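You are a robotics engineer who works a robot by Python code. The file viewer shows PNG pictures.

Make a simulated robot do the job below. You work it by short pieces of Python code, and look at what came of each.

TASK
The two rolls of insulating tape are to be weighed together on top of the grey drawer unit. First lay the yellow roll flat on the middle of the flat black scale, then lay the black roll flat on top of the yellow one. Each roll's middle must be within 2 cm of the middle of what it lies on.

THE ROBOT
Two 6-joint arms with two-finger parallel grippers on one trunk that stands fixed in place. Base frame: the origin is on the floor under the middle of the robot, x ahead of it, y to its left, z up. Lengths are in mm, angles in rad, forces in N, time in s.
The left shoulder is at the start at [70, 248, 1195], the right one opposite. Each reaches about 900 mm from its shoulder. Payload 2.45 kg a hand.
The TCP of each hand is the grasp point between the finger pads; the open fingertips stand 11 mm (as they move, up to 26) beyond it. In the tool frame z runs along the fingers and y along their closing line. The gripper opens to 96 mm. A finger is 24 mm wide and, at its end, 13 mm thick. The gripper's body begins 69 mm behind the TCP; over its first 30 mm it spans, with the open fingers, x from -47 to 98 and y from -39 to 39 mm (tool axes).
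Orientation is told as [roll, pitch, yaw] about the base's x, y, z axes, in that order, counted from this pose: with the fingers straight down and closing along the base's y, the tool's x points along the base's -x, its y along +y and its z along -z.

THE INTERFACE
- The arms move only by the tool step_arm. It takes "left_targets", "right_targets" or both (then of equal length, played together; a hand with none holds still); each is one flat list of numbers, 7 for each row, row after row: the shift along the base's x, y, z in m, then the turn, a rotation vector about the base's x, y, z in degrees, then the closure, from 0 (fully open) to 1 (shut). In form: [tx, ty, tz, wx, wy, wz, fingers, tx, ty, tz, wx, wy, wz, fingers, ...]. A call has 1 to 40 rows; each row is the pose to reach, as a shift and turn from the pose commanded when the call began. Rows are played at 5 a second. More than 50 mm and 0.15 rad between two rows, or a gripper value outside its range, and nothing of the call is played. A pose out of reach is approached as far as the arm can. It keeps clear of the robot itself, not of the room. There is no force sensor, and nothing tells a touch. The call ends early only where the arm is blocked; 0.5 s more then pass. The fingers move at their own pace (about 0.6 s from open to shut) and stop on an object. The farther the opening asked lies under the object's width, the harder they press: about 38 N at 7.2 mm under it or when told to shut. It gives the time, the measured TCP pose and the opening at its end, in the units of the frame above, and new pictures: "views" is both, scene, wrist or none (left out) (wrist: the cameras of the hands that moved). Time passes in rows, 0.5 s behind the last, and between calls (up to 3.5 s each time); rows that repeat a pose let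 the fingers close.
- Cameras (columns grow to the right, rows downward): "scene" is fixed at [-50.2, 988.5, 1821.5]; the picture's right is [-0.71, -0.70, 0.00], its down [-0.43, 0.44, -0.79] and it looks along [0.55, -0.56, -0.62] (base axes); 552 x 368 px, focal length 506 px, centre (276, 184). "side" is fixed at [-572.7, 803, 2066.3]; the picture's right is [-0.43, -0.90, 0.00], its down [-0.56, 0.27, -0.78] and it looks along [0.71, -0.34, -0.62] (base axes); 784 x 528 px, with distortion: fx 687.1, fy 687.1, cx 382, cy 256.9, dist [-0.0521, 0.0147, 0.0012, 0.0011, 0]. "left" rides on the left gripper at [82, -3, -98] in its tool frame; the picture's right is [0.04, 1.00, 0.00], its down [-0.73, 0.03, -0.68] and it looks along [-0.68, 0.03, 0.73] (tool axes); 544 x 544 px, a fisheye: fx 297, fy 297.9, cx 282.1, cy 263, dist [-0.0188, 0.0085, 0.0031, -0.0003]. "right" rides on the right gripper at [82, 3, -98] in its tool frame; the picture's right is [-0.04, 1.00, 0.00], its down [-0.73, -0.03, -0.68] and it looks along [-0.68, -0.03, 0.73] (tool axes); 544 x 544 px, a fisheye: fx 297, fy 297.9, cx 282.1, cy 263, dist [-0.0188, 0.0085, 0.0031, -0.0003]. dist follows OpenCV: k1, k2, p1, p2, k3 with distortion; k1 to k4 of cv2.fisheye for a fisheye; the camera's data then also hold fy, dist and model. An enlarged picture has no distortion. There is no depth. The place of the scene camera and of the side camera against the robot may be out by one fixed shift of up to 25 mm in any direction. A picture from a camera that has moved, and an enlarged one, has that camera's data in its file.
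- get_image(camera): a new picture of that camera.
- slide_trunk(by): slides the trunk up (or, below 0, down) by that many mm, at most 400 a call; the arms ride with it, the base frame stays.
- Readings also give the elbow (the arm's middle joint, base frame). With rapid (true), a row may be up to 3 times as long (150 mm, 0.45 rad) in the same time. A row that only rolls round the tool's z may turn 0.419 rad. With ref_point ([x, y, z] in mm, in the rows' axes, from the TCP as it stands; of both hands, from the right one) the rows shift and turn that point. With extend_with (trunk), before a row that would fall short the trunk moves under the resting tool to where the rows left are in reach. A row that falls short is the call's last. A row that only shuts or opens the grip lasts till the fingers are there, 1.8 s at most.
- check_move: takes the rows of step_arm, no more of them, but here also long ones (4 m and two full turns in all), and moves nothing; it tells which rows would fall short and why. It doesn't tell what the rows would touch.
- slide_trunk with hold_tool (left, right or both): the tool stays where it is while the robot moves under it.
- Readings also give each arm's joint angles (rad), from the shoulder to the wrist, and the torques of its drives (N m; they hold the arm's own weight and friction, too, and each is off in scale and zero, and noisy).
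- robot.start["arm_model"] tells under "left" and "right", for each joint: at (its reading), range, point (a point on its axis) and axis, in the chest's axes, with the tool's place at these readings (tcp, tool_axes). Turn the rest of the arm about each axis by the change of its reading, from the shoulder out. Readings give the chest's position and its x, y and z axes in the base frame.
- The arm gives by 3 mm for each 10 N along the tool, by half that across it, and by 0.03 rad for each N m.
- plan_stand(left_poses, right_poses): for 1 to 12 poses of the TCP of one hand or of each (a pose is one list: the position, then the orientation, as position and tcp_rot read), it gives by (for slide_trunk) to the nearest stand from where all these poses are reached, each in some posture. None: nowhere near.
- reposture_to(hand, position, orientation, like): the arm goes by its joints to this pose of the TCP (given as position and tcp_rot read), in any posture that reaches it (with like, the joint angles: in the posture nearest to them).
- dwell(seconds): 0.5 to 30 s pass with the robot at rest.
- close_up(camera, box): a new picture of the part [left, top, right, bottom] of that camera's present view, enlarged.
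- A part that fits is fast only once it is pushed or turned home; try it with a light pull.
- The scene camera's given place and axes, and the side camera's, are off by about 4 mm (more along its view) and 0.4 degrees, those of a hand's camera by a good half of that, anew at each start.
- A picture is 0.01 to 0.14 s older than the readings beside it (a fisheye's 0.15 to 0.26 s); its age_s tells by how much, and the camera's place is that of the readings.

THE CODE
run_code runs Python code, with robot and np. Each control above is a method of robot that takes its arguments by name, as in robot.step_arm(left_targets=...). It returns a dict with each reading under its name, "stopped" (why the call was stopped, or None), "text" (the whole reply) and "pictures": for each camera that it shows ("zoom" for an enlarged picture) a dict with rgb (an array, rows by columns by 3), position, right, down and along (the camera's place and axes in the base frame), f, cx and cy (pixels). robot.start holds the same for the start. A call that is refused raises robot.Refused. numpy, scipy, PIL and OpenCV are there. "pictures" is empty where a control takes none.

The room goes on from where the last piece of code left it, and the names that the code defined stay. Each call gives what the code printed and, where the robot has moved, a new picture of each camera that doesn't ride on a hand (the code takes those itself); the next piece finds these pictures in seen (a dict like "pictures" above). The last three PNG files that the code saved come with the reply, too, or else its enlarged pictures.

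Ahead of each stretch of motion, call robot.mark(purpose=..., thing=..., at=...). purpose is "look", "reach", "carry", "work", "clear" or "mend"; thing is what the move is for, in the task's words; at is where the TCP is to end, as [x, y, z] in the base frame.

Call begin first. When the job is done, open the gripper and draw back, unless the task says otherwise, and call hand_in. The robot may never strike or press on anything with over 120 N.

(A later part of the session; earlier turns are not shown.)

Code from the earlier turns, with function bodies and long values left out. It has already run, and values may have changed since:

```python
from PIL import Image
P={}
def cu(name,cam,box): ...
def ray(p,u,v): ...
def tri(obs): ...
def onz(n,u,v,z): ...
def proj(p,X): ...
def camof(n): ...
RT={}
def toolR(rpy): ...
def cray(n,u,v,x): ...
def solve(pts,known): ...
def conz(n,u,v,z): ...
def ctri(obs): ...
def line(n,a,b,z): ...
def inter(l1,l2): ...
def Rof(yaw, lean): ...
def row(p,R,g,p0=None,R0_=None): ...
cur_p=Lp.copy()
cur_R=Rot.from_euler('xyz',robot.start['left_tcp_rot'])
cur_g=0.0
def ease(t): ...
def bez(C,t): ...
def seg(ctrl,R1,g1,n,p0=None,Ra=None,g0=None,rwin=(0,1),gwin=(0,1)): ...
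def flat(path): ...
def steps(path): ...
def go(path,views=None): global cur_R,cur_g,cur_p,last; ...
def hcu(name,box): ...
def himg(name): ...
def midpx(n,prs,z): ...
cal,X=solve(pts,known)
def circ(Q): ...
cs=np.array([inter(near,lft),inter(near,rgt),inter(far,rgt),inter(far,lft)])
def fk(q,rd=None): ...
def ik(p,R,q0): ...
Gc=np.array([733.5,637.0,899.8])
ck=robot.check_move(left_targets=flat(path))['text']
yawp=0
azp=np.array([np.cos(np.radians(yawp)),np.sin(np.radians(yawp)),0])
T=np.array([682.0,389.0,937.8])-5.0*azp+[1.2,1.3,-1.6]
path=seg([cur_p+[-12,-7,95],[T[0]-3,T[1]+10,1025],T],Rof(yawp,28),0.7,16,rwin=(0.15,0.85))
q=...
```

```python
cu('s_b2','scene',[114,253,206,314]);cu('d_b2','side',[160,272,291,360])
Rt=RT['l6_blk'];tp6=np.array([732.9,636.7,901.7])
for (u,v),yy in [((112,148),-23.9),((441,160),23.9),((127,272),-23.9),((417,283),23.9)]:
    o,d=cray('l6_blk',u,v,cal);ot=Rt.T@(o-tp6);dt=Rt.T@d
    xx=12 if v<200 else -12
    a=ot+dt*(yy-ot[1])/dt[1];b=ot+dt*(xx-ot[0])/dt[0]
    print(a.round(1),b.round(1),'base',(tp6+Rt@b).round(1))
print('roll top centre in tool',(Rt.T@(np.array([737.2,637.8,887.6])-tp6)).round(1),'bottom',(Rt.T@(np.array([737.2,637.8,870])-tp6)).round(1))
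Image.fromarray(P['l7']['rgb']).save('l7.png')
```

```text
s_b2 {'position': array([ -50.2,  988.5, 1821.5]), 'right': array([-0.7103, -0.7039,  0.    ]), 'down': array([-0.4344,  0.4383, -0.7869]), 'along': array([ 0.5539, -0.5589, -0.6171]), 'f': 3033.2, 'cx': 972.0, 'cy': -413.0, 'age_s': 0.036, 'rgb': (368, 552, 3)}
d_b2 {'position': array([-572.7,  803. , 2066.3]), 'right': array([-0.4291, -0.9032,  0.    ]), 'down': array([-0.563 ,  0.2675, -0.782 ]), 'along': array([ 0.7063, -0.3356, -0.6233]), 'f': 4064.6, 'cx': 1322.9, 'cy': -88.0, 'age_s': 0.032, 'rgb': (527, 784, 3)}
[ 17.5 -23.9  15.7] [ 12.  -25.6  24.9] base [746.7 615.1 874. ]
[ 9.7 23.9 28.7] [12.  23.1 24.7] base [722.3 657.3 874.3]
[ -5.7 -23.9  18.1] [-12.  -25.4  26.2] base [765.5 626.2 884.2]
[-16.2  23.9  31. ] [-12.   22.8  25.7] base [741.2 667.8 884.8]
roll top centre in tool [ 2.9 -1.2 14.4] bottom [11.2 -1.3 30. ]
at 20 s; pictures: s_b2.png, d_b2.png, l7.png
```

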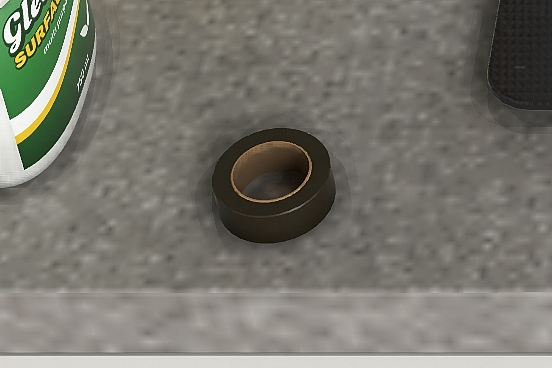

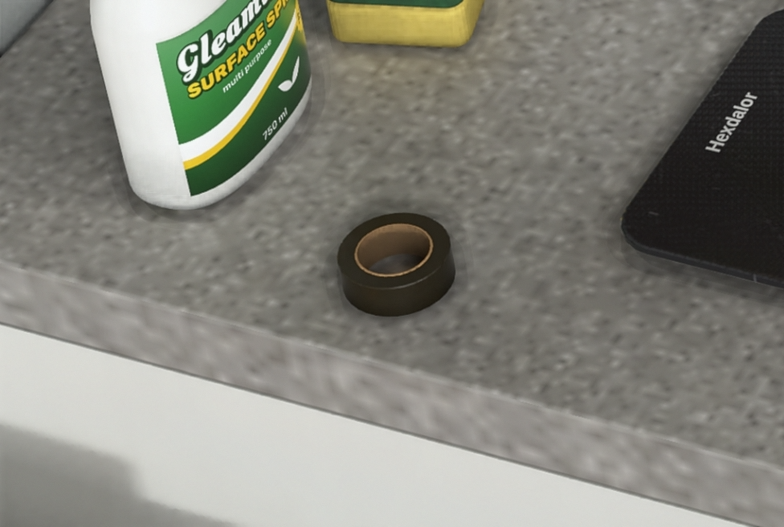

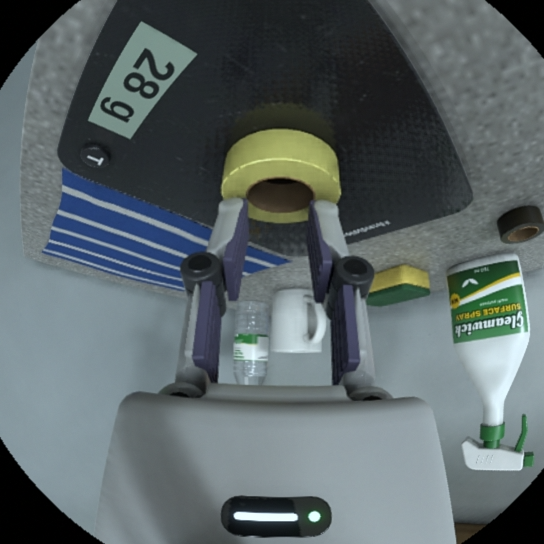

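```python
b1=conz('s_b2',271.5,171.5,887.8);b2=conz('d_b2',394,250,887.8)
print(b1.round(1),b2.round(1),'old by same cams',conz('s_blk',276,177,887.8).round(1),conz('d_blk',388.5,253.5,887.8).round(1))
B=(b1+b2)/2+np.array([737.2,637.8,887.8])-(conz('s_blk',276,177,887.8)+conz('d_blk',388.5,253.5,887.8))/2
print('B',B.round(1),np.degrees(np.arctan2(B[1]-248,B[0]-70)),np.hypot(B[1]-248,B[0]-70))
q=np.array(last['left_joint angles'])
az=np.array([np.cos(np.radians(28)),np.sin(np.radians(28)),0])
for lean in (12,14,16,18,20,22):
    s,c=np.sin(np.radians(lean)),np.cos(np.radians(lean))
    zt=870+25*c+12*s+1.0
    h=(zt-880)*s/c   # pad's centre line crosses the roll's mid height
    g=np.r_[(B-h*az)[:2],zt]
    r=robot.check_move(left_targets=[float(a) for a in row(g+[1,1,-1.5],Rof(28,lean),0)])
    r2=robot.check_move(left_targets=[float(a) for a in row(g+[1,1,-1.5]+6*az,Rof(28,lean),0)])
    print(lean,round(h,1),g.round(1),ik(g-[5,2,-2],Rof(28,lean),q)[0].round(2),r['text'][:110],'|',r2['text'][:60])
```

```text
[733.5 608.7 887.8] [733.3 608.8 887.8] old by same cams [737.1 638.6 887.8] [737.  638.6 887.8]
B [733.6 607.9 887.8] 28.477276808411318 754.893054250505
12 3.8 [730.2 606.1 897.9] [ 1.51  0.5   0.    0.18  0.03 -1.08 -0.01] left hand would fall short: row 1 (row 1: the arm is stretched; short by 22.0 mm and 0.052 rad; no clear postu | left hand would fall short: row 1 (row 1: the arm is stretch
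14 4.5 [729.6 605.8 898.2] [ 1.51  0.5   0.    0.18  0.04 -1.06 -0.01] left hand would fall short: row 1 (row 1: the arm is stretched; short by 14.0 mm and 0.035 rad; no clear postu | left hand would fall short: row 1 (row 1: the arm is stretch
16 5.3 [728.9 605.5 898.3] [ 1.51  0.5   0.    0.18  0.04 -1.04 -0.02] left hand would fall short: row 1 (row 1: the arm is stretched; short by 5.0 mm and 0.017 rad; the last pose i | left hand would fall short: row 1 (row 1: the arm is stretch
18 6.0 [728.3 605.1 898.5] [ 1.62  0.5   0.    0.41 -0.02 -0.89 -0.01] every row is in reach | left hand would fall short: row 1 (row 1: the arm is stretch
20 6.8 [727.6 604.8 898.6] [ 1.69  0.51  0.    0.55 -0.06 -0.77  0.01] every row is in reach | every row is in reach
22 7.5 [726.9 604.4 898.7] [ 1.73  0.52  0.    0.65 -0.1  -0.68  0.03] every row is in reach | every row is in reach
at 20 s; pictures: scene, side
```

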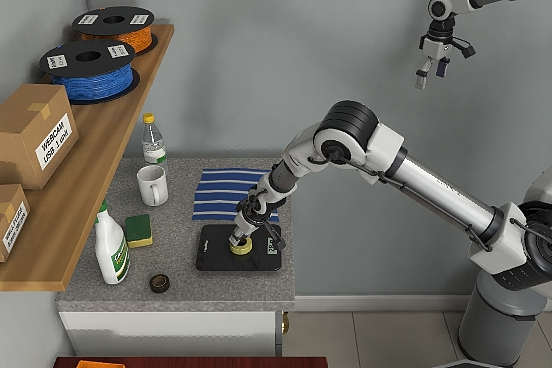

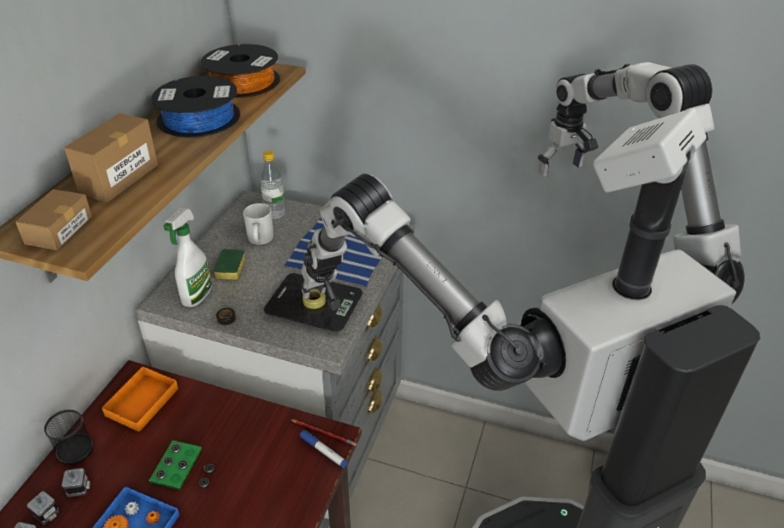

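```python
G2=np.array([727.6,604.8,898.6]);G2c=G2+[0.8,0.8,-1.6]
path=seg([cur_p+[0,0,75],G2c+[-18,-10,125],G2c],Rof(28,20),0.22,15,rwin=(0.1,0.8),gwin=(0.15,0.6))
ck=robot.check_move(left_targets=flat(path))['text'];print(steps(path),ck)
print(np.array([p for p,_,_ in path]).round(0))
assert 'every row' in ck
robot.mark(purpose='mend',thing='black roll of insulating tape',at=[728,605,899])
go(path)
himg('l8');hcu('l8_blk',[188,140,368,320])
cu('s_g3','scene',[114,245,206,306]);cu('d_g3','side',[160,262,291,350]);
Image.fromarray(P['l8_blk']['rgb']).save('l8_blk.png')
```

```text
(np.float64(30.832714502413268), 0.07548155645754455) every row is in reach
[[678. 390. 939.]
 [679. 392. 949.]
 [680. 400. 962.]
 [682. 415. 975.]
 [686. 438. 985.]
 [691. 465. 991.]
 [697. 495. 992.]
 [703. 524. 987.]
 [709. 552. 976.]
 [715. 575. 961.]
 [720. 591. 942.]
 [724. 600. 924.]
 [726. 604. 909.]
 [728. 605. 900.]
 [728. 606. 897.]]
stopped None cmd [728.4 605.6 897. ]
time_s: 22.9
left_position: [726.9, 603.5, 899.2]
left_tcp_rot: [0.0, -0.353, 0.485]
left_grip_width: 75.4
left_joint angles: [1.702, 0.513, 0.0, 0.572, -0.072, -0.757, 0.007]
left_joint torques: [23.67, -1.99, -0.65, -6.93, -0.05, 0.47, 0.01]
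left_elbow: [398.1, 431.1, 1207.2]
right_position: [565.0, -247.5, 1189.5]
right_tcp_rot: [-0.001, 0.002, 0.002]
right_grip_width: 95.8
right_joint angles: [2.67, 0.0, 0.0, 1.583, -0.002, -1.084, 0.0]
right_joint torques: [20.02, 0.0, -0.85, -6.7, 0.24, -0.32, 0.1]
right_elbow: [268.9, -247.9, 1513.5]
left joints allow a turn about the tool's z of: [2.967, -2.967]
trunk travel left (down, up): [-679.0, 161.0]
chest position: [5.2, 2.1, 1195.0]
chest axes: [[1.0, 0.0, -0.0043], [0.0, 1.0, -0.0012], [0.0043, 0.0012, 1.0]]
l8_blk {'position': array([629.2, 549.5, 963.8]), 'right': array([-0.4998,  0.8659, -0.0169]), 'down': array([0.3866, 0.2405, 0.8903]), 'along': array([ 0.7751,  0.4384, -0.4549]), 'f': 813.4, 'cx': 285.0, 'cy': 375.9, 'age_s': 0.168, 'rgb': (544, 544, 3)}
s_g3 {'position': array([ -50.2,  988.5, 1821.5]), 'right': array([-0.7103, -0.7039,  0.    ]), 'down': array([-0.4344,  0.4383, -0.7869]), 'along': array([ 0.5539, -0.5589, -0.6171]), 'f': 3033.2, 'cx': 972.0, 'cy': -365.0, 'age_s': 0.029, 'rgb': (368, 552, 3)}
d_g3 {'position': array([-572.7,  803. , 2066.3]), 'right': array([-0.4291, -0.9032,  0.    ]), 'down': array([-0.563 ,  0.2675, -0.782 ]), 'along': array([ 0.7063, -0.3356, -0.6233]), 'f': 4067.2, 'cx': 1323.2, 'cy': -28.5, 'age_s': 0.024, 'rgb': (527, 784, 3)}
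at 23 s; pictures: scene, side, s_g3.png, d_g3.png, l8_blk.png
```

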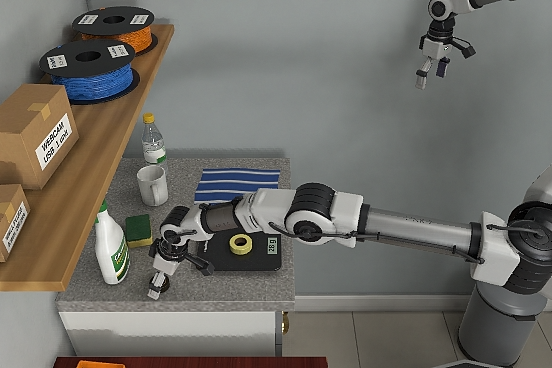

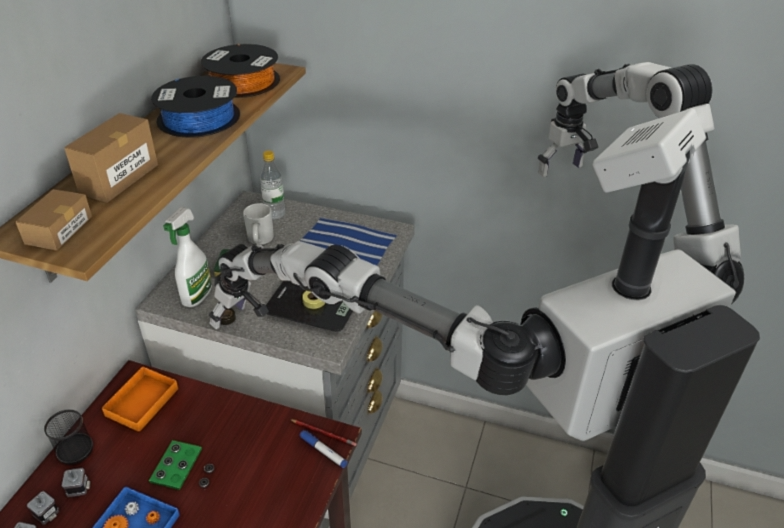

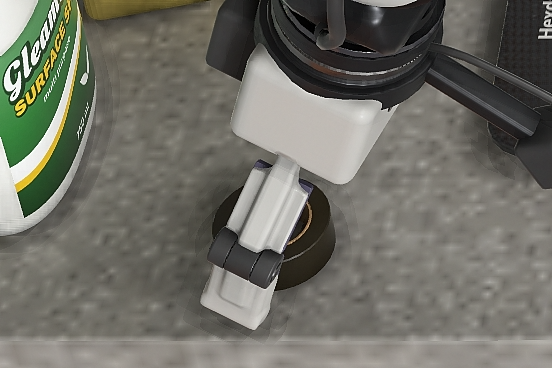

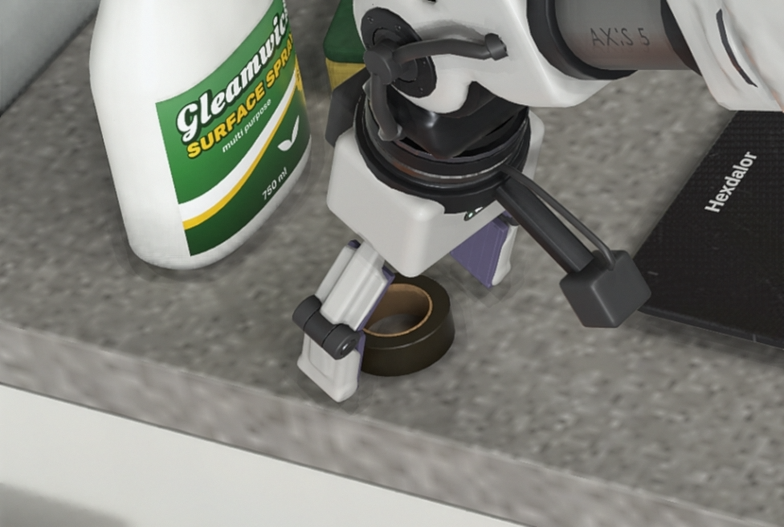

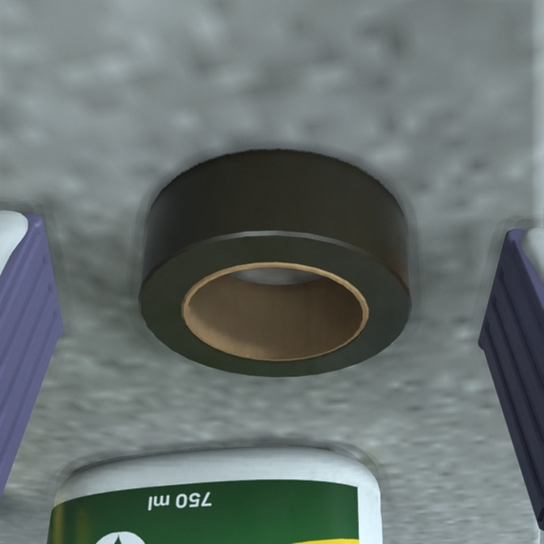

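```python
tp=np.array(last['left_position']);Rt=RT['l8_blk']
for z in (886.5,887.8,889):
    c,r=circ([conz('l8_blk',u,v,z) for u,v in [(138,302),(412,302),(275,377),(275,234)]])
    print(z,c,r,circ([conz('l8_blk',u,v,z) for u,v in [(181,311),(370,311),(275,361),(275,262)]]),'tool',(Rt.T@(np.r_[c,z]-tp)).round(1))
for z in (868,870,872): print(z,conz('l8_blk',275,149,z).round(1))
print(ctri([('l8_blk',275.5,314),('s_b2',271.5,171.5),('d_b2',394,250)]))
print('right pad near tip',ctri([('l8_blk',42,213),('d_g3',489,287)]))
for (u,v),yy,xx in [((42,213),-37.7,12),((507,231),37.7,12),((63,333),-37.7,-12),((479,345),37.7,-12)]:
    o,d=cray('l8_blk',u,v,cal);ot=Rt.T@(o-tp);dt=Rt.T@d;b=ot+dt*(xx-ot[0])/dt[0];print(b.round(1),(tp+Rt@b).round(1))
```

```text
886.5 [737.5 609.7] 24.1 (array([737.6, 609.8]), 16.9) tool [-7.1  0.5 16.2]
887.8 [735.6 608.6] 23.7 (array([735.8, 608.8]), 16.6) tool [-5.5  0.5 14.2]
889 [733.9 607.7] 23.3 (array([734. , 607.8]), 16.3) tool [-4.1  0.5 12.4]
868 [718.2 598.3 868. ]
870 [716.2 597.3 870. ]
872 [714.3 596.3 872. ]
(array([734.2, 608.5, 887.5]), [0.8, 0.4, 0.4])
right pad near tip (array([736.7, 566.9, 881.4]), [0.1, 0.1])
[ 12.  -38.1  16.9] [739.9 567.3 879.2]
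[12.  38.1 16.6] [704.2 634.6 879.5]
[-12.  -37.8  15.3] [759.2 577.8 888.9]
[-12.   38.2  15.8] [723.9 645.1 888.6]
at 23 s; pictures: none, as the robot has not moved
```

```python
p2=cur_p+3.0*az+[0,0,-1.5]
robot.mark(purpose='mend',thing='black roll of insulating tape',at=[730,605,898])
go([(p2,cur_R,cur_g),(p2,cur_R,1.0)])
himg('l9');hcu('l9_blk',[188,140,368,320])
cu('s_g4','scene',[114,245,206,306]);cu('d_g4','side',[160,262,291,350]);
Image.fromarray(P['l9_blk']['rgb']).save('l9_blk.png')
```

```text
stopped None cmd [731.  607.  895.5]
time_s: 24.1
left_position: [729.5, 604.9, 899.1]
left_tcp_rot: [-0.001, -0.351, 0.481]
left_grip_width: 47.4
left_joint angles: [1.658, 0.508, 0.0, 0.489, -0.042, -0.805, -0.007]
left_joint torques: [22.09, -0.09, -0.95, -6.29, 0.01, 0.26, 0.01]
left_elbow: [401.6, 432.0, 1190.8]
right_position: [565.0, -247.7, 1189.4]
right_tcp_rot: [-0.001, 0.002, 0.002]
right_grip_width: 95.8
right_joint angles: [2.67, 0.0, 0.0, 1.583, 0.0, -1.086, 0.0]
right_joint torques: [19.42, 0.02, -0.05, -6.24, 0.22, -0.24, 0.1]
right_elbow: [267.2, -246.7, 1513.1]
left joints allow a turn about the tool's z of: [2.967, -2.967]
trunk travel left (down, up): [-679.0, 161.0]
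chest position: [5.0, 1.7, 1195.0]
chest axes: [[1.0, -0.0001, -0.0041], [0.0, 1.0, -0.0008], [0.0041, 0.0008, 1.0]]
l9_blk {'position': array([632.9, 551.7, 963.1]), 'right': array([-0.4981,  0.867 , -0.0148]), 'down': array([0.3905, 0.2394, 0.889 ]), 'along': array([ 0.7742,  0.437 , -0.4578]), 'f': 813.4, 'cx': 285.0, 'cy': 375.9, 'age_s': 0.165, 'rgb': (544, 544, 3)}
s_g4 {'position': array([ -50.2,  988.5, 1821.5]), 'right': array([-0.7103, -0.7039,  0.    ]), 'down': array([-0.4344,  0.4383, -0.7869]), 'along': array([ 0.5539, -0.5589, -0.6171]), 'f': 3033.2, 'cx': 972.0, 'cy': -365.0, 'age_s': 0.026, 'rgb': (368, 552, 3)}
d_g4 {'position': array([-572.7,  803. , 2066.3]), 'right': array([-0.4291, -0.9032,  0.    ]), 'down': array([-0.563 ,  0.2675, -0.782 ]), 'along': array([ 0.7063, -0.3356, -0.6233]), 'f': 4067.2, 'cx': 1323.2, 'cy': -28.5, 'age_s': 0.022, 'rgb': (527, 784, 3)}
at 24 s; pictures: scene, side, s_g4.png, d_g4.png, l9_blk.png
```

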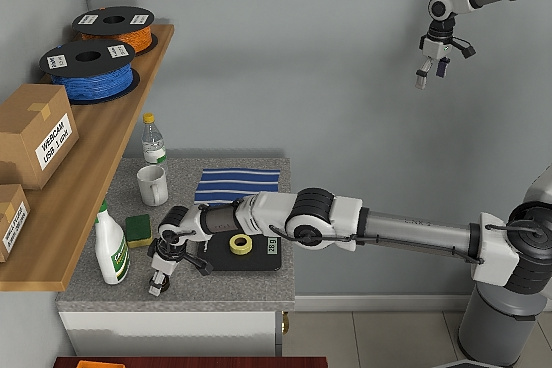

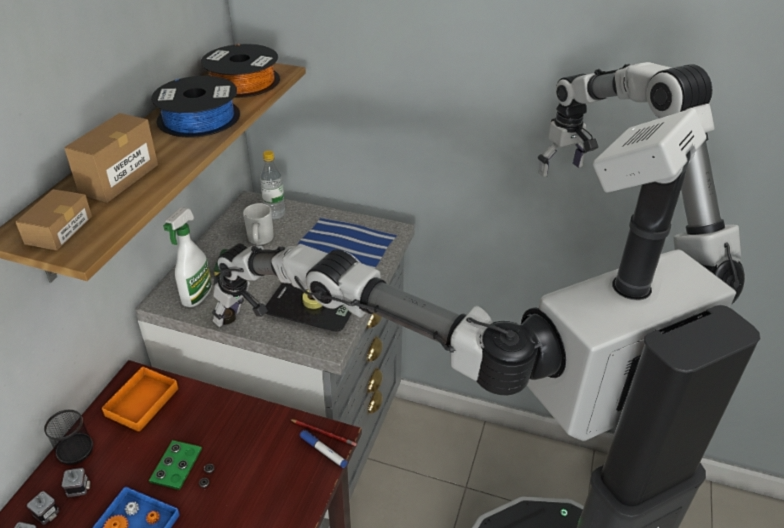

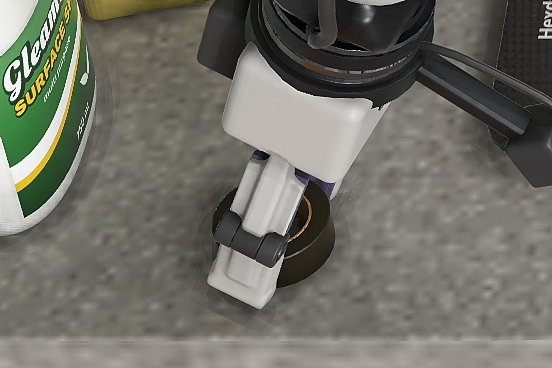

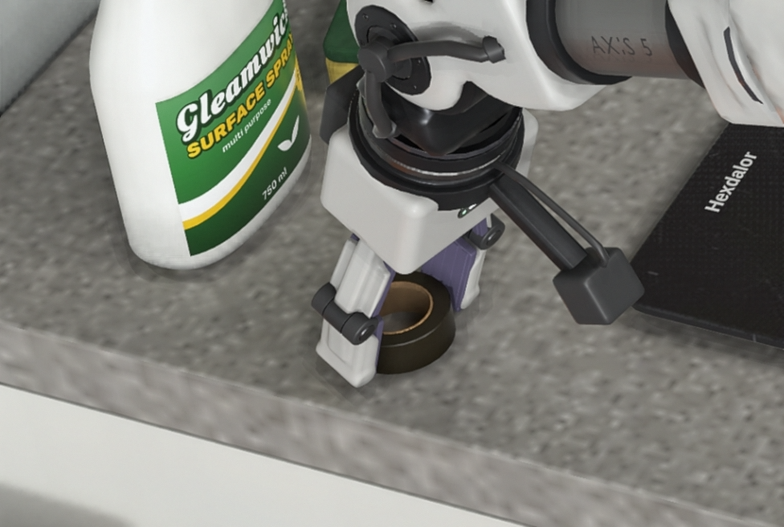

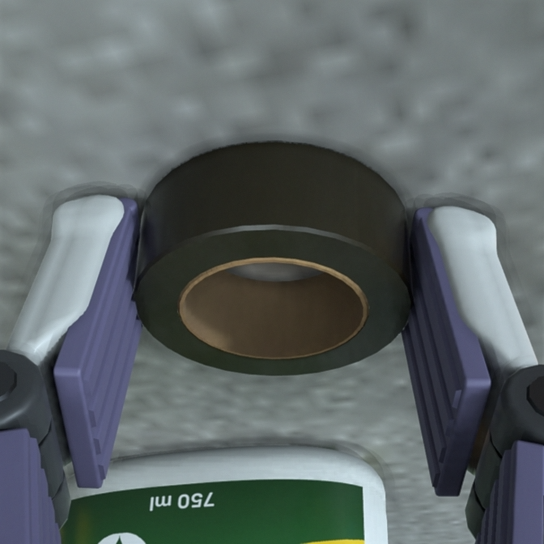

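```python
path=seg([cur_p+[-2,-1,18],cur_p+[-8,-8,32]],cur_R,1.0,4)
ck=robot.check_move(left_targets=flat(path))['text'];print(steps(path),ck)
assert 'every row' in ck
robot.mark(purpose='carry',thing='black roll of insulating tape',at=[676,389,935])
go(path)
hcu('l10_blk',[188,140,368,320])
cu('d_g5','side',[160,262,291,350]);
```

```text
(np.float64(12.100642790115268), 0.0) every row is in reach
stopped None cmd [723.  599.  927.5]
time_s: 26.1
left_position: [722.0, 596.3, 930.7]
left_tcp_rot: [-0.002, -0.35, 0.484]
left_grip_width: 47.4
left_joint angles: [1.817, 0.518, 0.0, 0.696, -0.154, -0.74, 0.052]
left_joint torques: [23.56, -3.82, -0.9, -6.52, 0.06, 0.31, 0.1]
left_elbow: [393.7, 434.1, 1244.0]
right_position: [565.2, -247.4, 1189.5]
right_tcp_rot: [-0.001, 0.002, 0.002]
right_grip_width: 95.8
right_joint angles: [2.67, 0.0, 0.0, 1.583, 0.0, -1.086, 0.0]
right_joint torques: [20.13, 1.07, -0.29, -6.29, 0.27, -0.28, 0.15]
right_elbow: [265.8, -249.6, 1513.0]
left joints allow a turn about the tool's z of: [2.967, -2.967]
trunk travel left (down, up): [-679.0, 161.0]
chest position: [5.2, 1.1, 1194.4]
chest axes: [[1.0, 0.0, -0.0044], [0.0, 1.0, -0.0013], [0.0044, 0.0013, 1.0]]
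l10_blk {'position': array([626.1, 543. , 993.3]), 'right': array([-0.4987,  0.8667, -0.0163]), 'down': array([0.3913, 0.2419, 0.8879]), 'along': array([ 0.7735,  0.4364, -0.4598]), 'f': 813.4, 'cx': 285.0, 'cy': 375.9, 'age_s': 0.194, 'rgb': (544, 544, 3)}
d_g5 {'position': array([-572.7,  803. , 2066.3]), 'right': array([-0.4291, -0.9032,  0.    ]), 'down': array([-0.563 ,  0.2675, -0.782 ]), 'along': array([ 0.7063, -0.3356, -0.6233]), 'f': 4067.2, 'cx': 1323.2, 'cy': -28.5, 'age_s': 0.017, 'rgb': (527, 784, 3)}
at 26 s; pictures: scene, side, l10_blk.png, d_g5.png
```

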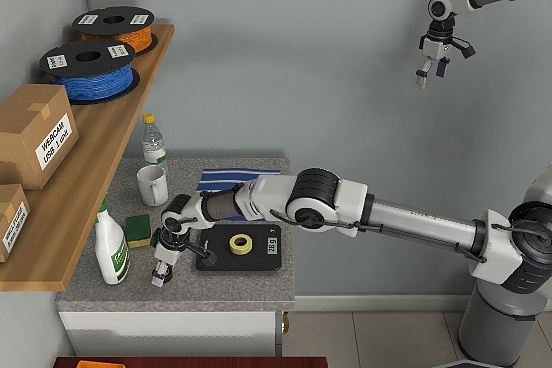

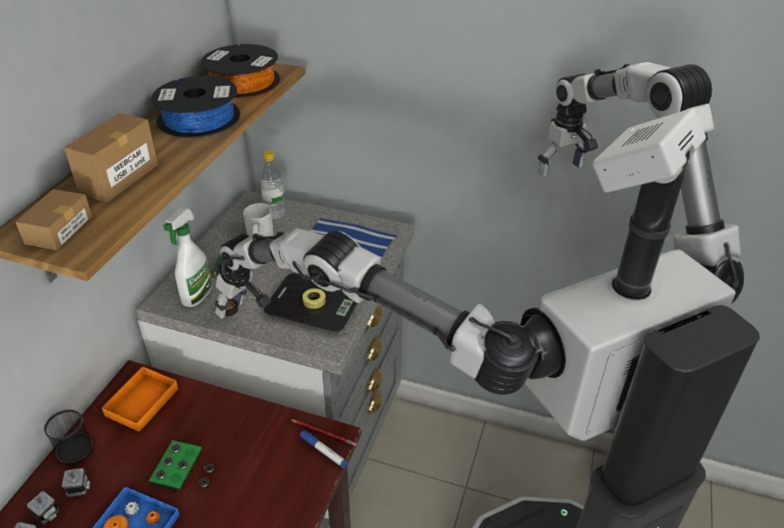

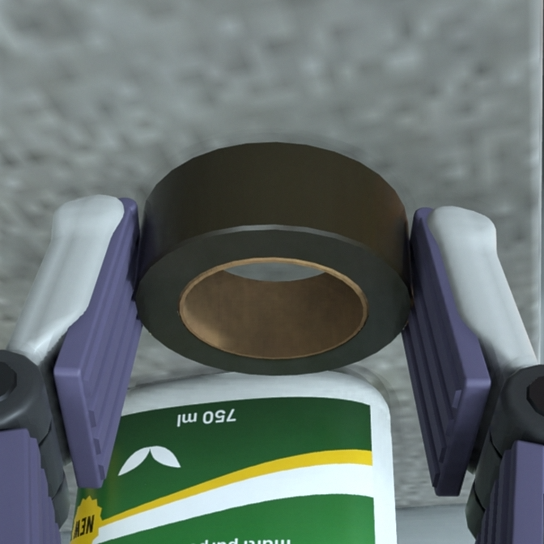

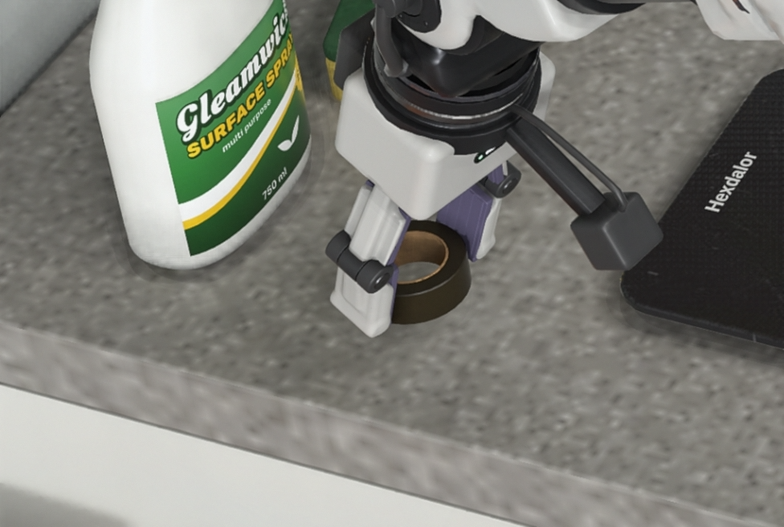

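```python
T=np.array([677.1,390.6,934.6])
path=seg([cur_p+[-10,-40,45],[T[0],T[1],1003],T],Rof(10,20),1.0,14,rwin=(0.05,0.8))
ck=robot.check_move(left_targets=flat(path))['text'];print(steps(path),ck)
print(np.array([p for p,_,_ in path]).round(0))
assert 'every row' in ck
robot.mark(purpose='carry',thing='black roll of insulating tape',at=[675,388,935])
go(path)
hcu('l11_blk',[188,115,368,295])
cu('s_p6','scene',[184,205,294,278]);cu('d_p6','side',[245,255,376,343]);
```

```text
(np.float64(27.162240539527836), 0.04639924946451564) every row is in reach
[[723. 597. 930.]
 [721. 590. 936.]
 [718. 578. 944.]
 [714. 562. 952.]
 [710. 541. 960.]
 [704. 516. 967.]
 [699. 490. 972.]
 [693. 464. 975.]
 [687. 439. 974.]
 [683. 417. 968.]
 [679. 400. 958.]
 [678. 393. 946.]
 [677. 391. 938.]
 [677. 391. 935.]]
stopped None cmd [677.1 390.6 934.6]
time_s: 29.8
left_position: [676.3, 388.9, 935.3]
left_tcp_rot: [0.005, -0.351, 0.17]
left_grip_width: 47.4
left_joint angles: [2.14, 0.297, 0.0, 1.484, -0.428, -0.307, 0.279]
left_joint torques: [22.15, -3.54, -0.84, -4.92, -0.02, 0.54, 0.09]
left_elbow: [390.7, 357.5, 1364.7]
right_position: [565.2, -247.9, 1189.3]
right_tcp_rot: [-0.001, 0.002, 0.002]
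right_grip_width: 95.8
right_joint angles: [2.67, 0.0, 0.0, 1.583, 0.0, -1.086, 0.0]
right_joint torques: [19.07, 0.02, -0.57, -6.48, 0.23, -0.23, 0.14]
right_elbow: [265.8, -249.6, 1513.0]
left joints allow a turn about the tool's z of: [3.316, -2.793]
trunk travel left (down, up): [-679.0, 161.0]
chest position: [3.9, 0.4, 1194.0]
chest axes: [[1.0, 0.0, -0.0043], [0.0, 1.0, -0.0006], [0.0043, 0.0006, 1.0]]
l11_blk {'position': array([ 566.9,  366.9, 1001.8]), 'right': array([-0.2077,  0.9781, -0.0079]), 'down': array([0.4465, 0.102 , 0.8889]), 'along': array([ 0.8704,  0.1811, -0.4579]), 'f': 788.6, 'cx': 285.2, 'cy': 451.5, 'age_s': 0.185, 'rgb': (544, 544, 3)}
s_p6 {'position': array([ -50.2,  988.5, 1821.5]), 'right': array([-0.7103, -0.7039,  0.    ]), 'down': array([-0.4344,  0.4383, -0.7869]), 'along': array([ 0.5539, -0.5589, -0.6171]), 'f': 2536.9, 'cx': 461.7, 'cy': -104.5, 'age_s': 0.046, 'rgb': (368, 552, 3)}
d_p6 {'position': array([-572.7,  803. , 2066.3]), 'right': array([-0.4291, -0.9032,  0.    ]), 'down': array([-0.563 ,  0.2675, -0.782 ]), 'along': array([ 0.7063, -0.3356, -0.6233]), 'f': 4096.2, 'cx': 819.6, 'cy': 11.9, 'age_s': 0.042, 'rgb': (527, 784, 3)}
at 30 s; pictures: scene, side, l11_blk.png, s_p6.png, d_p6.png
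```

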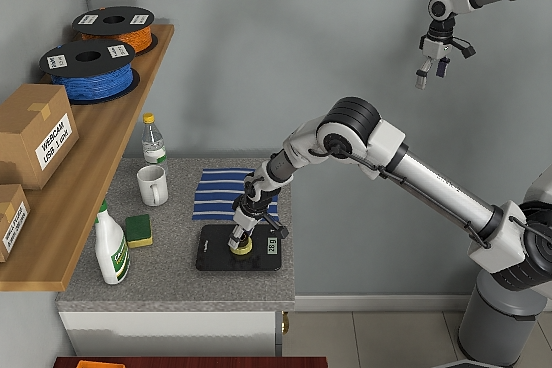

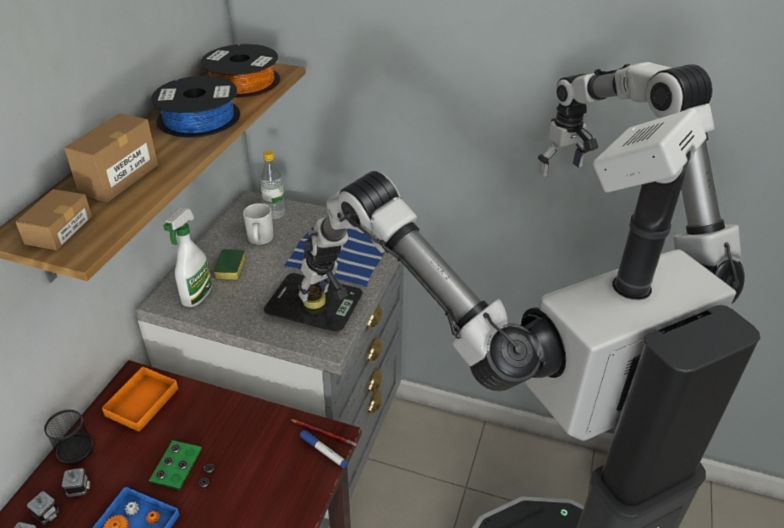

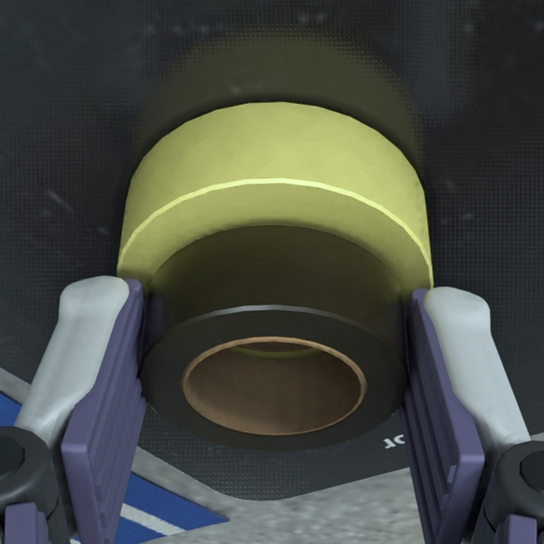

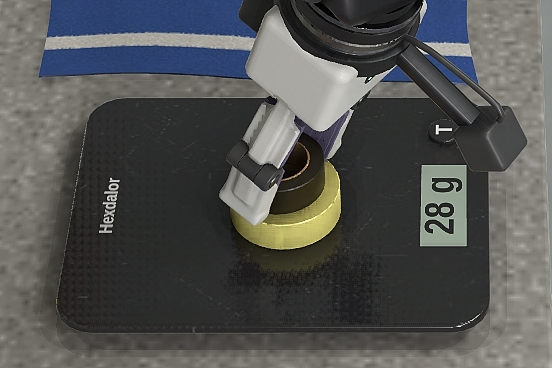

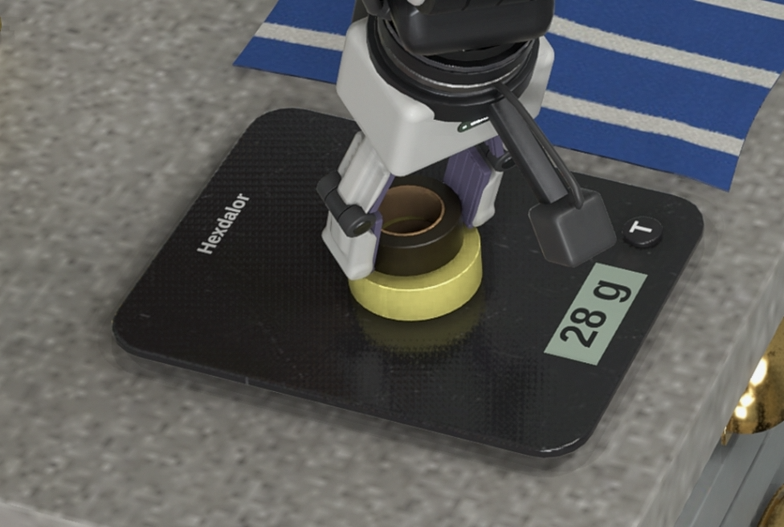

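```python
for z in (922,923.7,925.5):
    print(z,'blk',circ([conz('l11_blk',u,v,z) for u,v in [(182,386),(367,386),(275,436),(275,337)]]),conz('d_p6',408,210,z).round(1))
for z in (905,906.5,908):
    print(z,'yel',circ([conz('l11_blk',u,v,z) for u,v in [(275,181),(160,206),(390,210),(121,258),(430,262)]]),'blk bottom',conz('l11_blk',275,225,z).round(1),conz('d_p4',413,244,z).round(1))
print(ctri([('l11_blk',274.5,389),('d_p6',408,210)]))
```

```text
922 blk (array([690.8, 391.6]), 17.5) [685.4 388.2 922. ]
923.7 blk (array([688.1, 391.1]), 17.1) [683.6 388.8 923.7]
925.5 blk (array([685.3, 390.5]), 16.7) [681.6 389.5 925.5]
905 yel (array([684.5, 390.2]), 29.9) blk bottom [665.3 386.3 905. ] [682.4 388.2 905. ]
906.5 yel (array([682.6, 389.9]), 29.4) blk bottom [663.7 386.  906.5] [680.8 388.7 906.5]
908 yel (array([680.8, 389.5]), 28.9) blk bottom [662.2 385.8 908. ] [679.2 389.3 908. ]
(array([680.2, 389.8, 927.5]), [0.6, 0.6])
at 30 s; pictures: none, as the robot has not moved
```

```python
robot.mark(purpose='carry',thing='black roll of insulating tape',at=[675,389,934])
go([(cur_p+[-0.7,0,-1.7],cur_R,1.0)])
assert last['left_grip_width']>45
robot.mark(purpose='clear',thing='black roll of insulating tape',at=[675,389,934])
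go([(cur_p,cur_R,0.2)])
hcu('l12_blk',[188,115,368,295])
cu('s_p7','scene',[184,205,294,278]);cu('d_p7','side',[245,255,376,343]);
```

```text
stopped None cmd [676.4 390.6 932.9]
time_s: 30.4
left_position: [674.8, 389.2, 934.8]
left_tcp_rot: [0.006, -0.352, 0.17]
left_grip_width: 47.4
left_joint angles: [2.14, 0.3, 0.0, 1.489, -0.436, -0.3, 0.284]
left_joint torques: [21.29, -3.96, -0.46, -4.67, -0.12, 0.22, 0.05]
left_elbow: [388.6, 358.1, 1359.3]
right_position: [565.1, -247.9, 1189.4]
right_tcp_rot: [-0.001, 0.002, 0.002]
right_grip_width: 95.8
right_joint angles: [2.67, 0.0, 0.0, 1.583, 0.0, -1.086, 0.0]
right_joint torques: [19.85, 0.55, -0.1, -6.53, 0.23, -0.23, 0.1]
right_elbow: [265.8, -249.6, 1513.0]
left joints allow a turn about the tool's z of: [3.316, -2.793]
trunk travel left (down, up): [-679.0, 161.0]
chest position: [3.8, 0.4, 1194.0]
chest axes: [[1.0, 0.0, -0.0042], [0.0, 1.0, -0.0006], [0.0042, 0.0006, 1.0]]
stopped None cmd [676.4 390.6 932.9]
time_s: 31.0
left_position: [675.0, 389.0, 934.3]
left_tcp_rot: [0.005, -0.35, 0.172]
left_grip_width: 76.3
left_joint angles: [2.138, 0.298, 0.0, 1.487, -0.429, -0.302, 0.279]
left_joint torques: [21.72, -3.86, -0.81, -4.95, 0.01, 0.32, -0.01]
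left_elbow: [392.3, 360.7, 1362.3]
right_position: [565.2, -247.8, 1189.3]
right_tcp_rot: [-0.001, 0.002, 0.002]
right_grip_width: 95.8
right_joint angles: [2.67, -0.002, 0.0, 1.583, 0.0, -1.086, 0.0]
right_joint torques: [20.09, 0.22, -0.42, -6.17, 0.09, -0.2, 0.15]
right_elbow: [265.0, -248.2, 1512.2]
left joints allow a turn about the tool's z of: [3.316, -2.793]
trunk travel left (down, up): [-679.0, 161.0]
chest position: [3.9, 0.5, 1194.0]
chest axes: [[1.0, 0.0, -0.0042], [0.0, 1.0, -0.0006], [0.0042, 0.0006, 1.0]]
l12_blk {'position': array([566. , 367.6, 997.5]), 'right': array([-0.2083,  0.978 , -0.0099]), 'down': array([0.4459, 0.104 , 0.889 ]), 'along': array([ 0.8705,  0.1808, -0.4578]), 'f': 788.6, 'cx': 285.2, 'cy': 451.5, 'age_s': 0.183, 'rgb': (544, 544, 3)}
s_p7 {'position': array([ -50.2,  988.5, 1821.5]), 'right': array([-0.7103, -0.7039,  0.    ]), 'down': array([-0.4344,  0.4383, -0.7869]), 'along': array([ 0.5539, -0.5589, -0.6171]), 'f': 2536.9, 'cx': 461.7, 'cy': -104.5, 'age_s': 0.044, 'rgb': (368, 552, 3)}
d_p7 {'position': array([-572.7,  803. , 2066.3]), 'right': array([-0.4291, -0.9032,  0.    ]), 'down': array([-0.563 ,  0.2675, -0.782 ]), 'along': array([ 0.7063, -0.3356, -0.6233]), 'f': 4096.2, 'cx': 819.6, 'cy': 11.9, 'age_s': 0.039, 'rgb': (527, 784, 3)}
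at 31 s; pictures: scene, side, l12_blk.png, s_p7.png, d_p7.png
```

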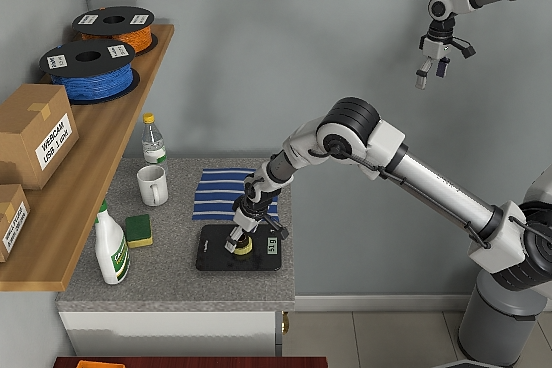

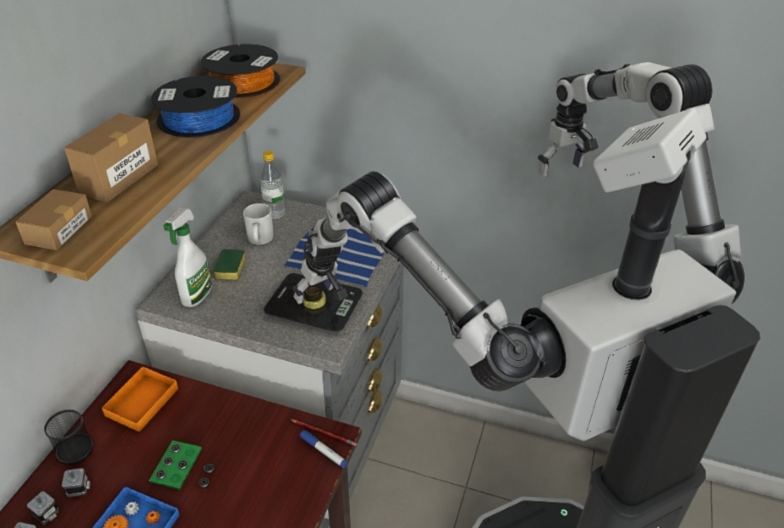

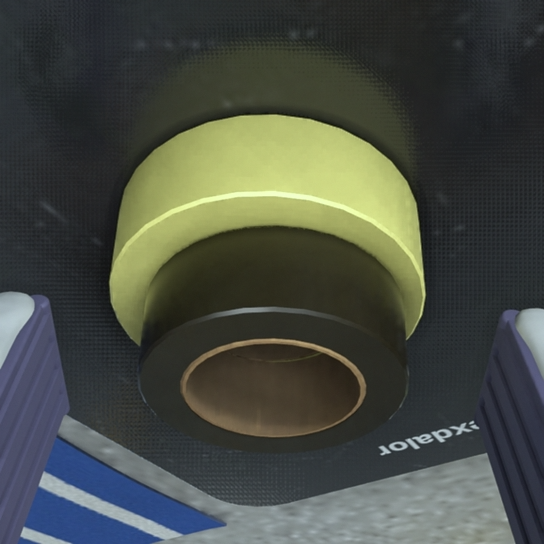

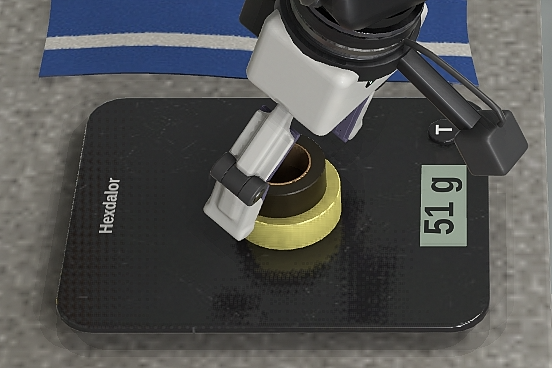

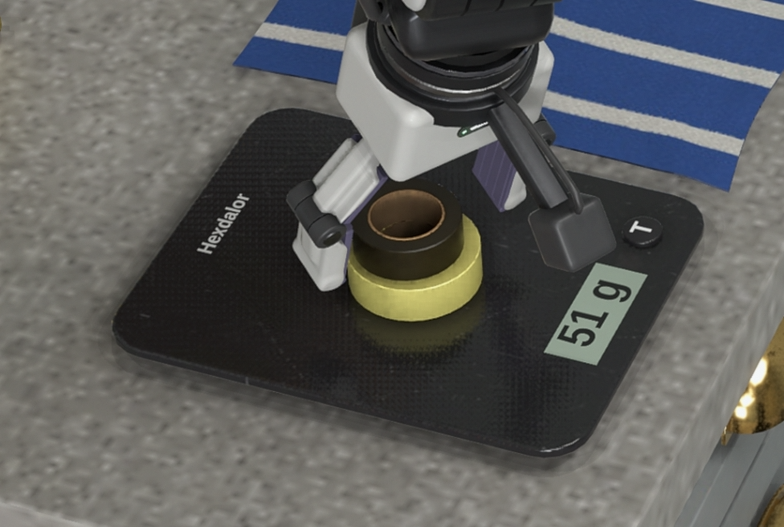

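```python
E=np.array([600,378,1085.])
path=seg([cur_p+[-15,-3,80],E],cur_R,0.0,8,gwin=(0.1,0.7))
ck=robot.check_move(left_targets=flat(path))['text'];print(steps(path),ck)
assert 'every row' in ck
robot.mark(purpose='clear',thing='black roll of insulating tape',at=[600,378,1085])
go(path)
himg('l13')
cu('s_p8','scene',[184,205,294,278]);cu('d_p8','side',[245,255,376,343]);
```

```text
(np.float64(33.026327137278265), 0.0) every row is in reach
stopped None cmd [ 600.  378. 1085.]
time_s: 33.1
left_position: [597.7, 375.6, 1088.9]
left_tcp_rot: [0.003, -0.35, 0.172]
left_grip_width: 95.6
left_joint angles: [2.595, 0.353, 0.0, 1.808, -0.639, -0.473, 0.461]
left_joint torques: [17.74, -6.55, -0.71, -5.26, -0.04, 0.33, -0.02]
left_elbow: [279.6, 380.2, 1481.8]
right_position: [564.3, -247.8, 1188.3]
right_tcp_rot: [-0.001, 0.002, 0.002]
right_grip_width: 95.8
right_joint angles: [2.667, 0.0, 0.0, 1.58, 0.0, -1.086, 0.0]
right_joint torques: [20.48, 0.1, -0.39, -6.06, 0.25, -0.19, 0.18]
right_elbow: [269.3, -249.0, 1513.8]
left joints allow a turn about the tool's z of: [3.491, -2.443]
trunk travel left (down, up): [-679.0, 161.0]
chest position: [3.5, 0.5, 1194.0]
chest axes: [[1.0, 0.0, -0.0039], [0.0, 1.0, -0.0007], [0.0039, 0.0007, 1.0]]
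s_p8 {'position': array([ -50.2,  988.5, 1821.5]), 'right': array([-0.7103, -0.7039,  0.    ]), 'down': array([-0.4344,  0.4383, -0.7869]), 'along': array([ 0.5539, -0.5589, -0.6171]), 'f': 2536.9, 'cx': 461.7, 'cy': -104.5, 'age_s': 0.039, 'rgb': (368, 552, 3)}
d_p8 {'position': array([-572.7,  803. , 2066.3]), 'right': array([-0.4291, -0.9032,  0.    ]), 'down': array([-0.563 ,  0.2675, -0.782 ]), 'along': array([ 0.7063, -0.3356, -0.6233]), 'f': 4096.2, 'cx': 819.6, 'cy': 11.9, 'age_s': 0.035, 'rgb': (527, 784, 3)}
at 33 s; pictures: scene, side, l13.png, s_p8.png, d_p8.png
```

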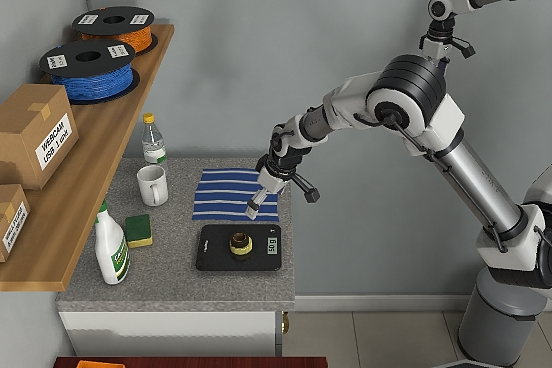

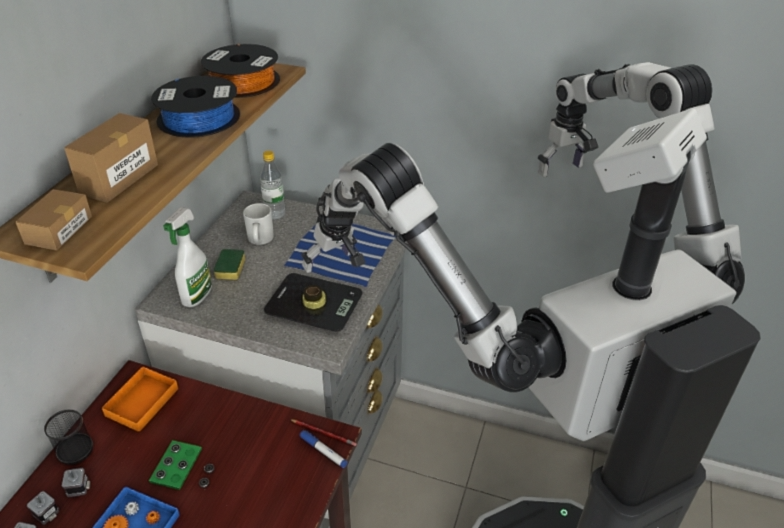

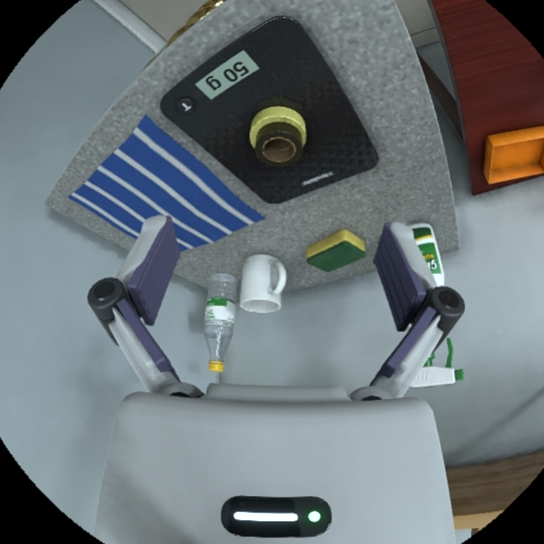

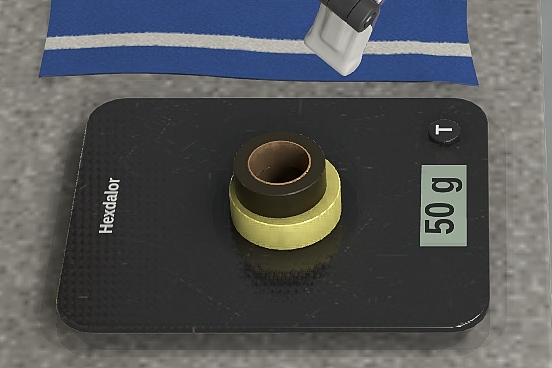

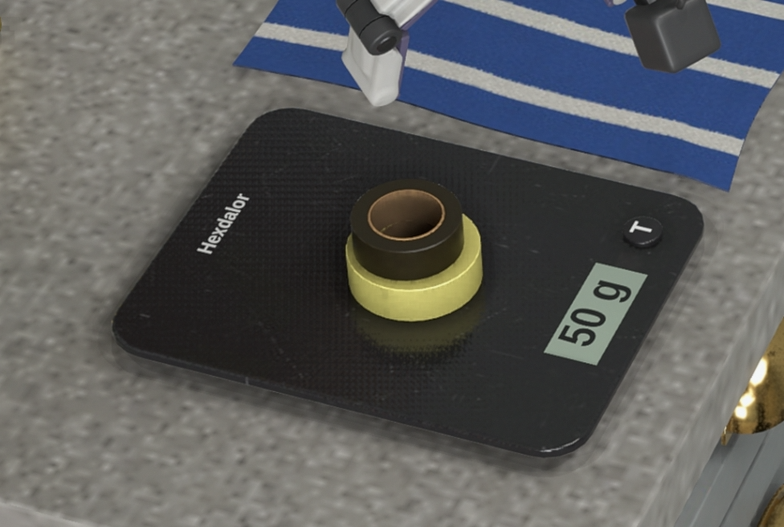

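```python
sc=cs.mean(0)
ye=(conz('s_p8',284.5,185,906.5)+conz('d_p8',413.5,245,906.5))[:2]/2
bl=(conz('s_p8',279.5,162.5,924.8)+conz('d_p8',406.5,214.5,924.8))[:2]/2
print('scale',sc.round(1),'yellow',ye.round(1),'black',bl.round(1),'offsets',np.linalg.norm(ye-sc).round(1),np.linalg.norm(bl-ye).round(1))
```

```text
scale [684.7 388.8] yellow [680.4 388.7] black [680.1 391.2] offsets 4.2 2.5
at 33 s; pictures: none, as the robot has not moved
```

Request:
hand_in()

```text
Handed in.
```

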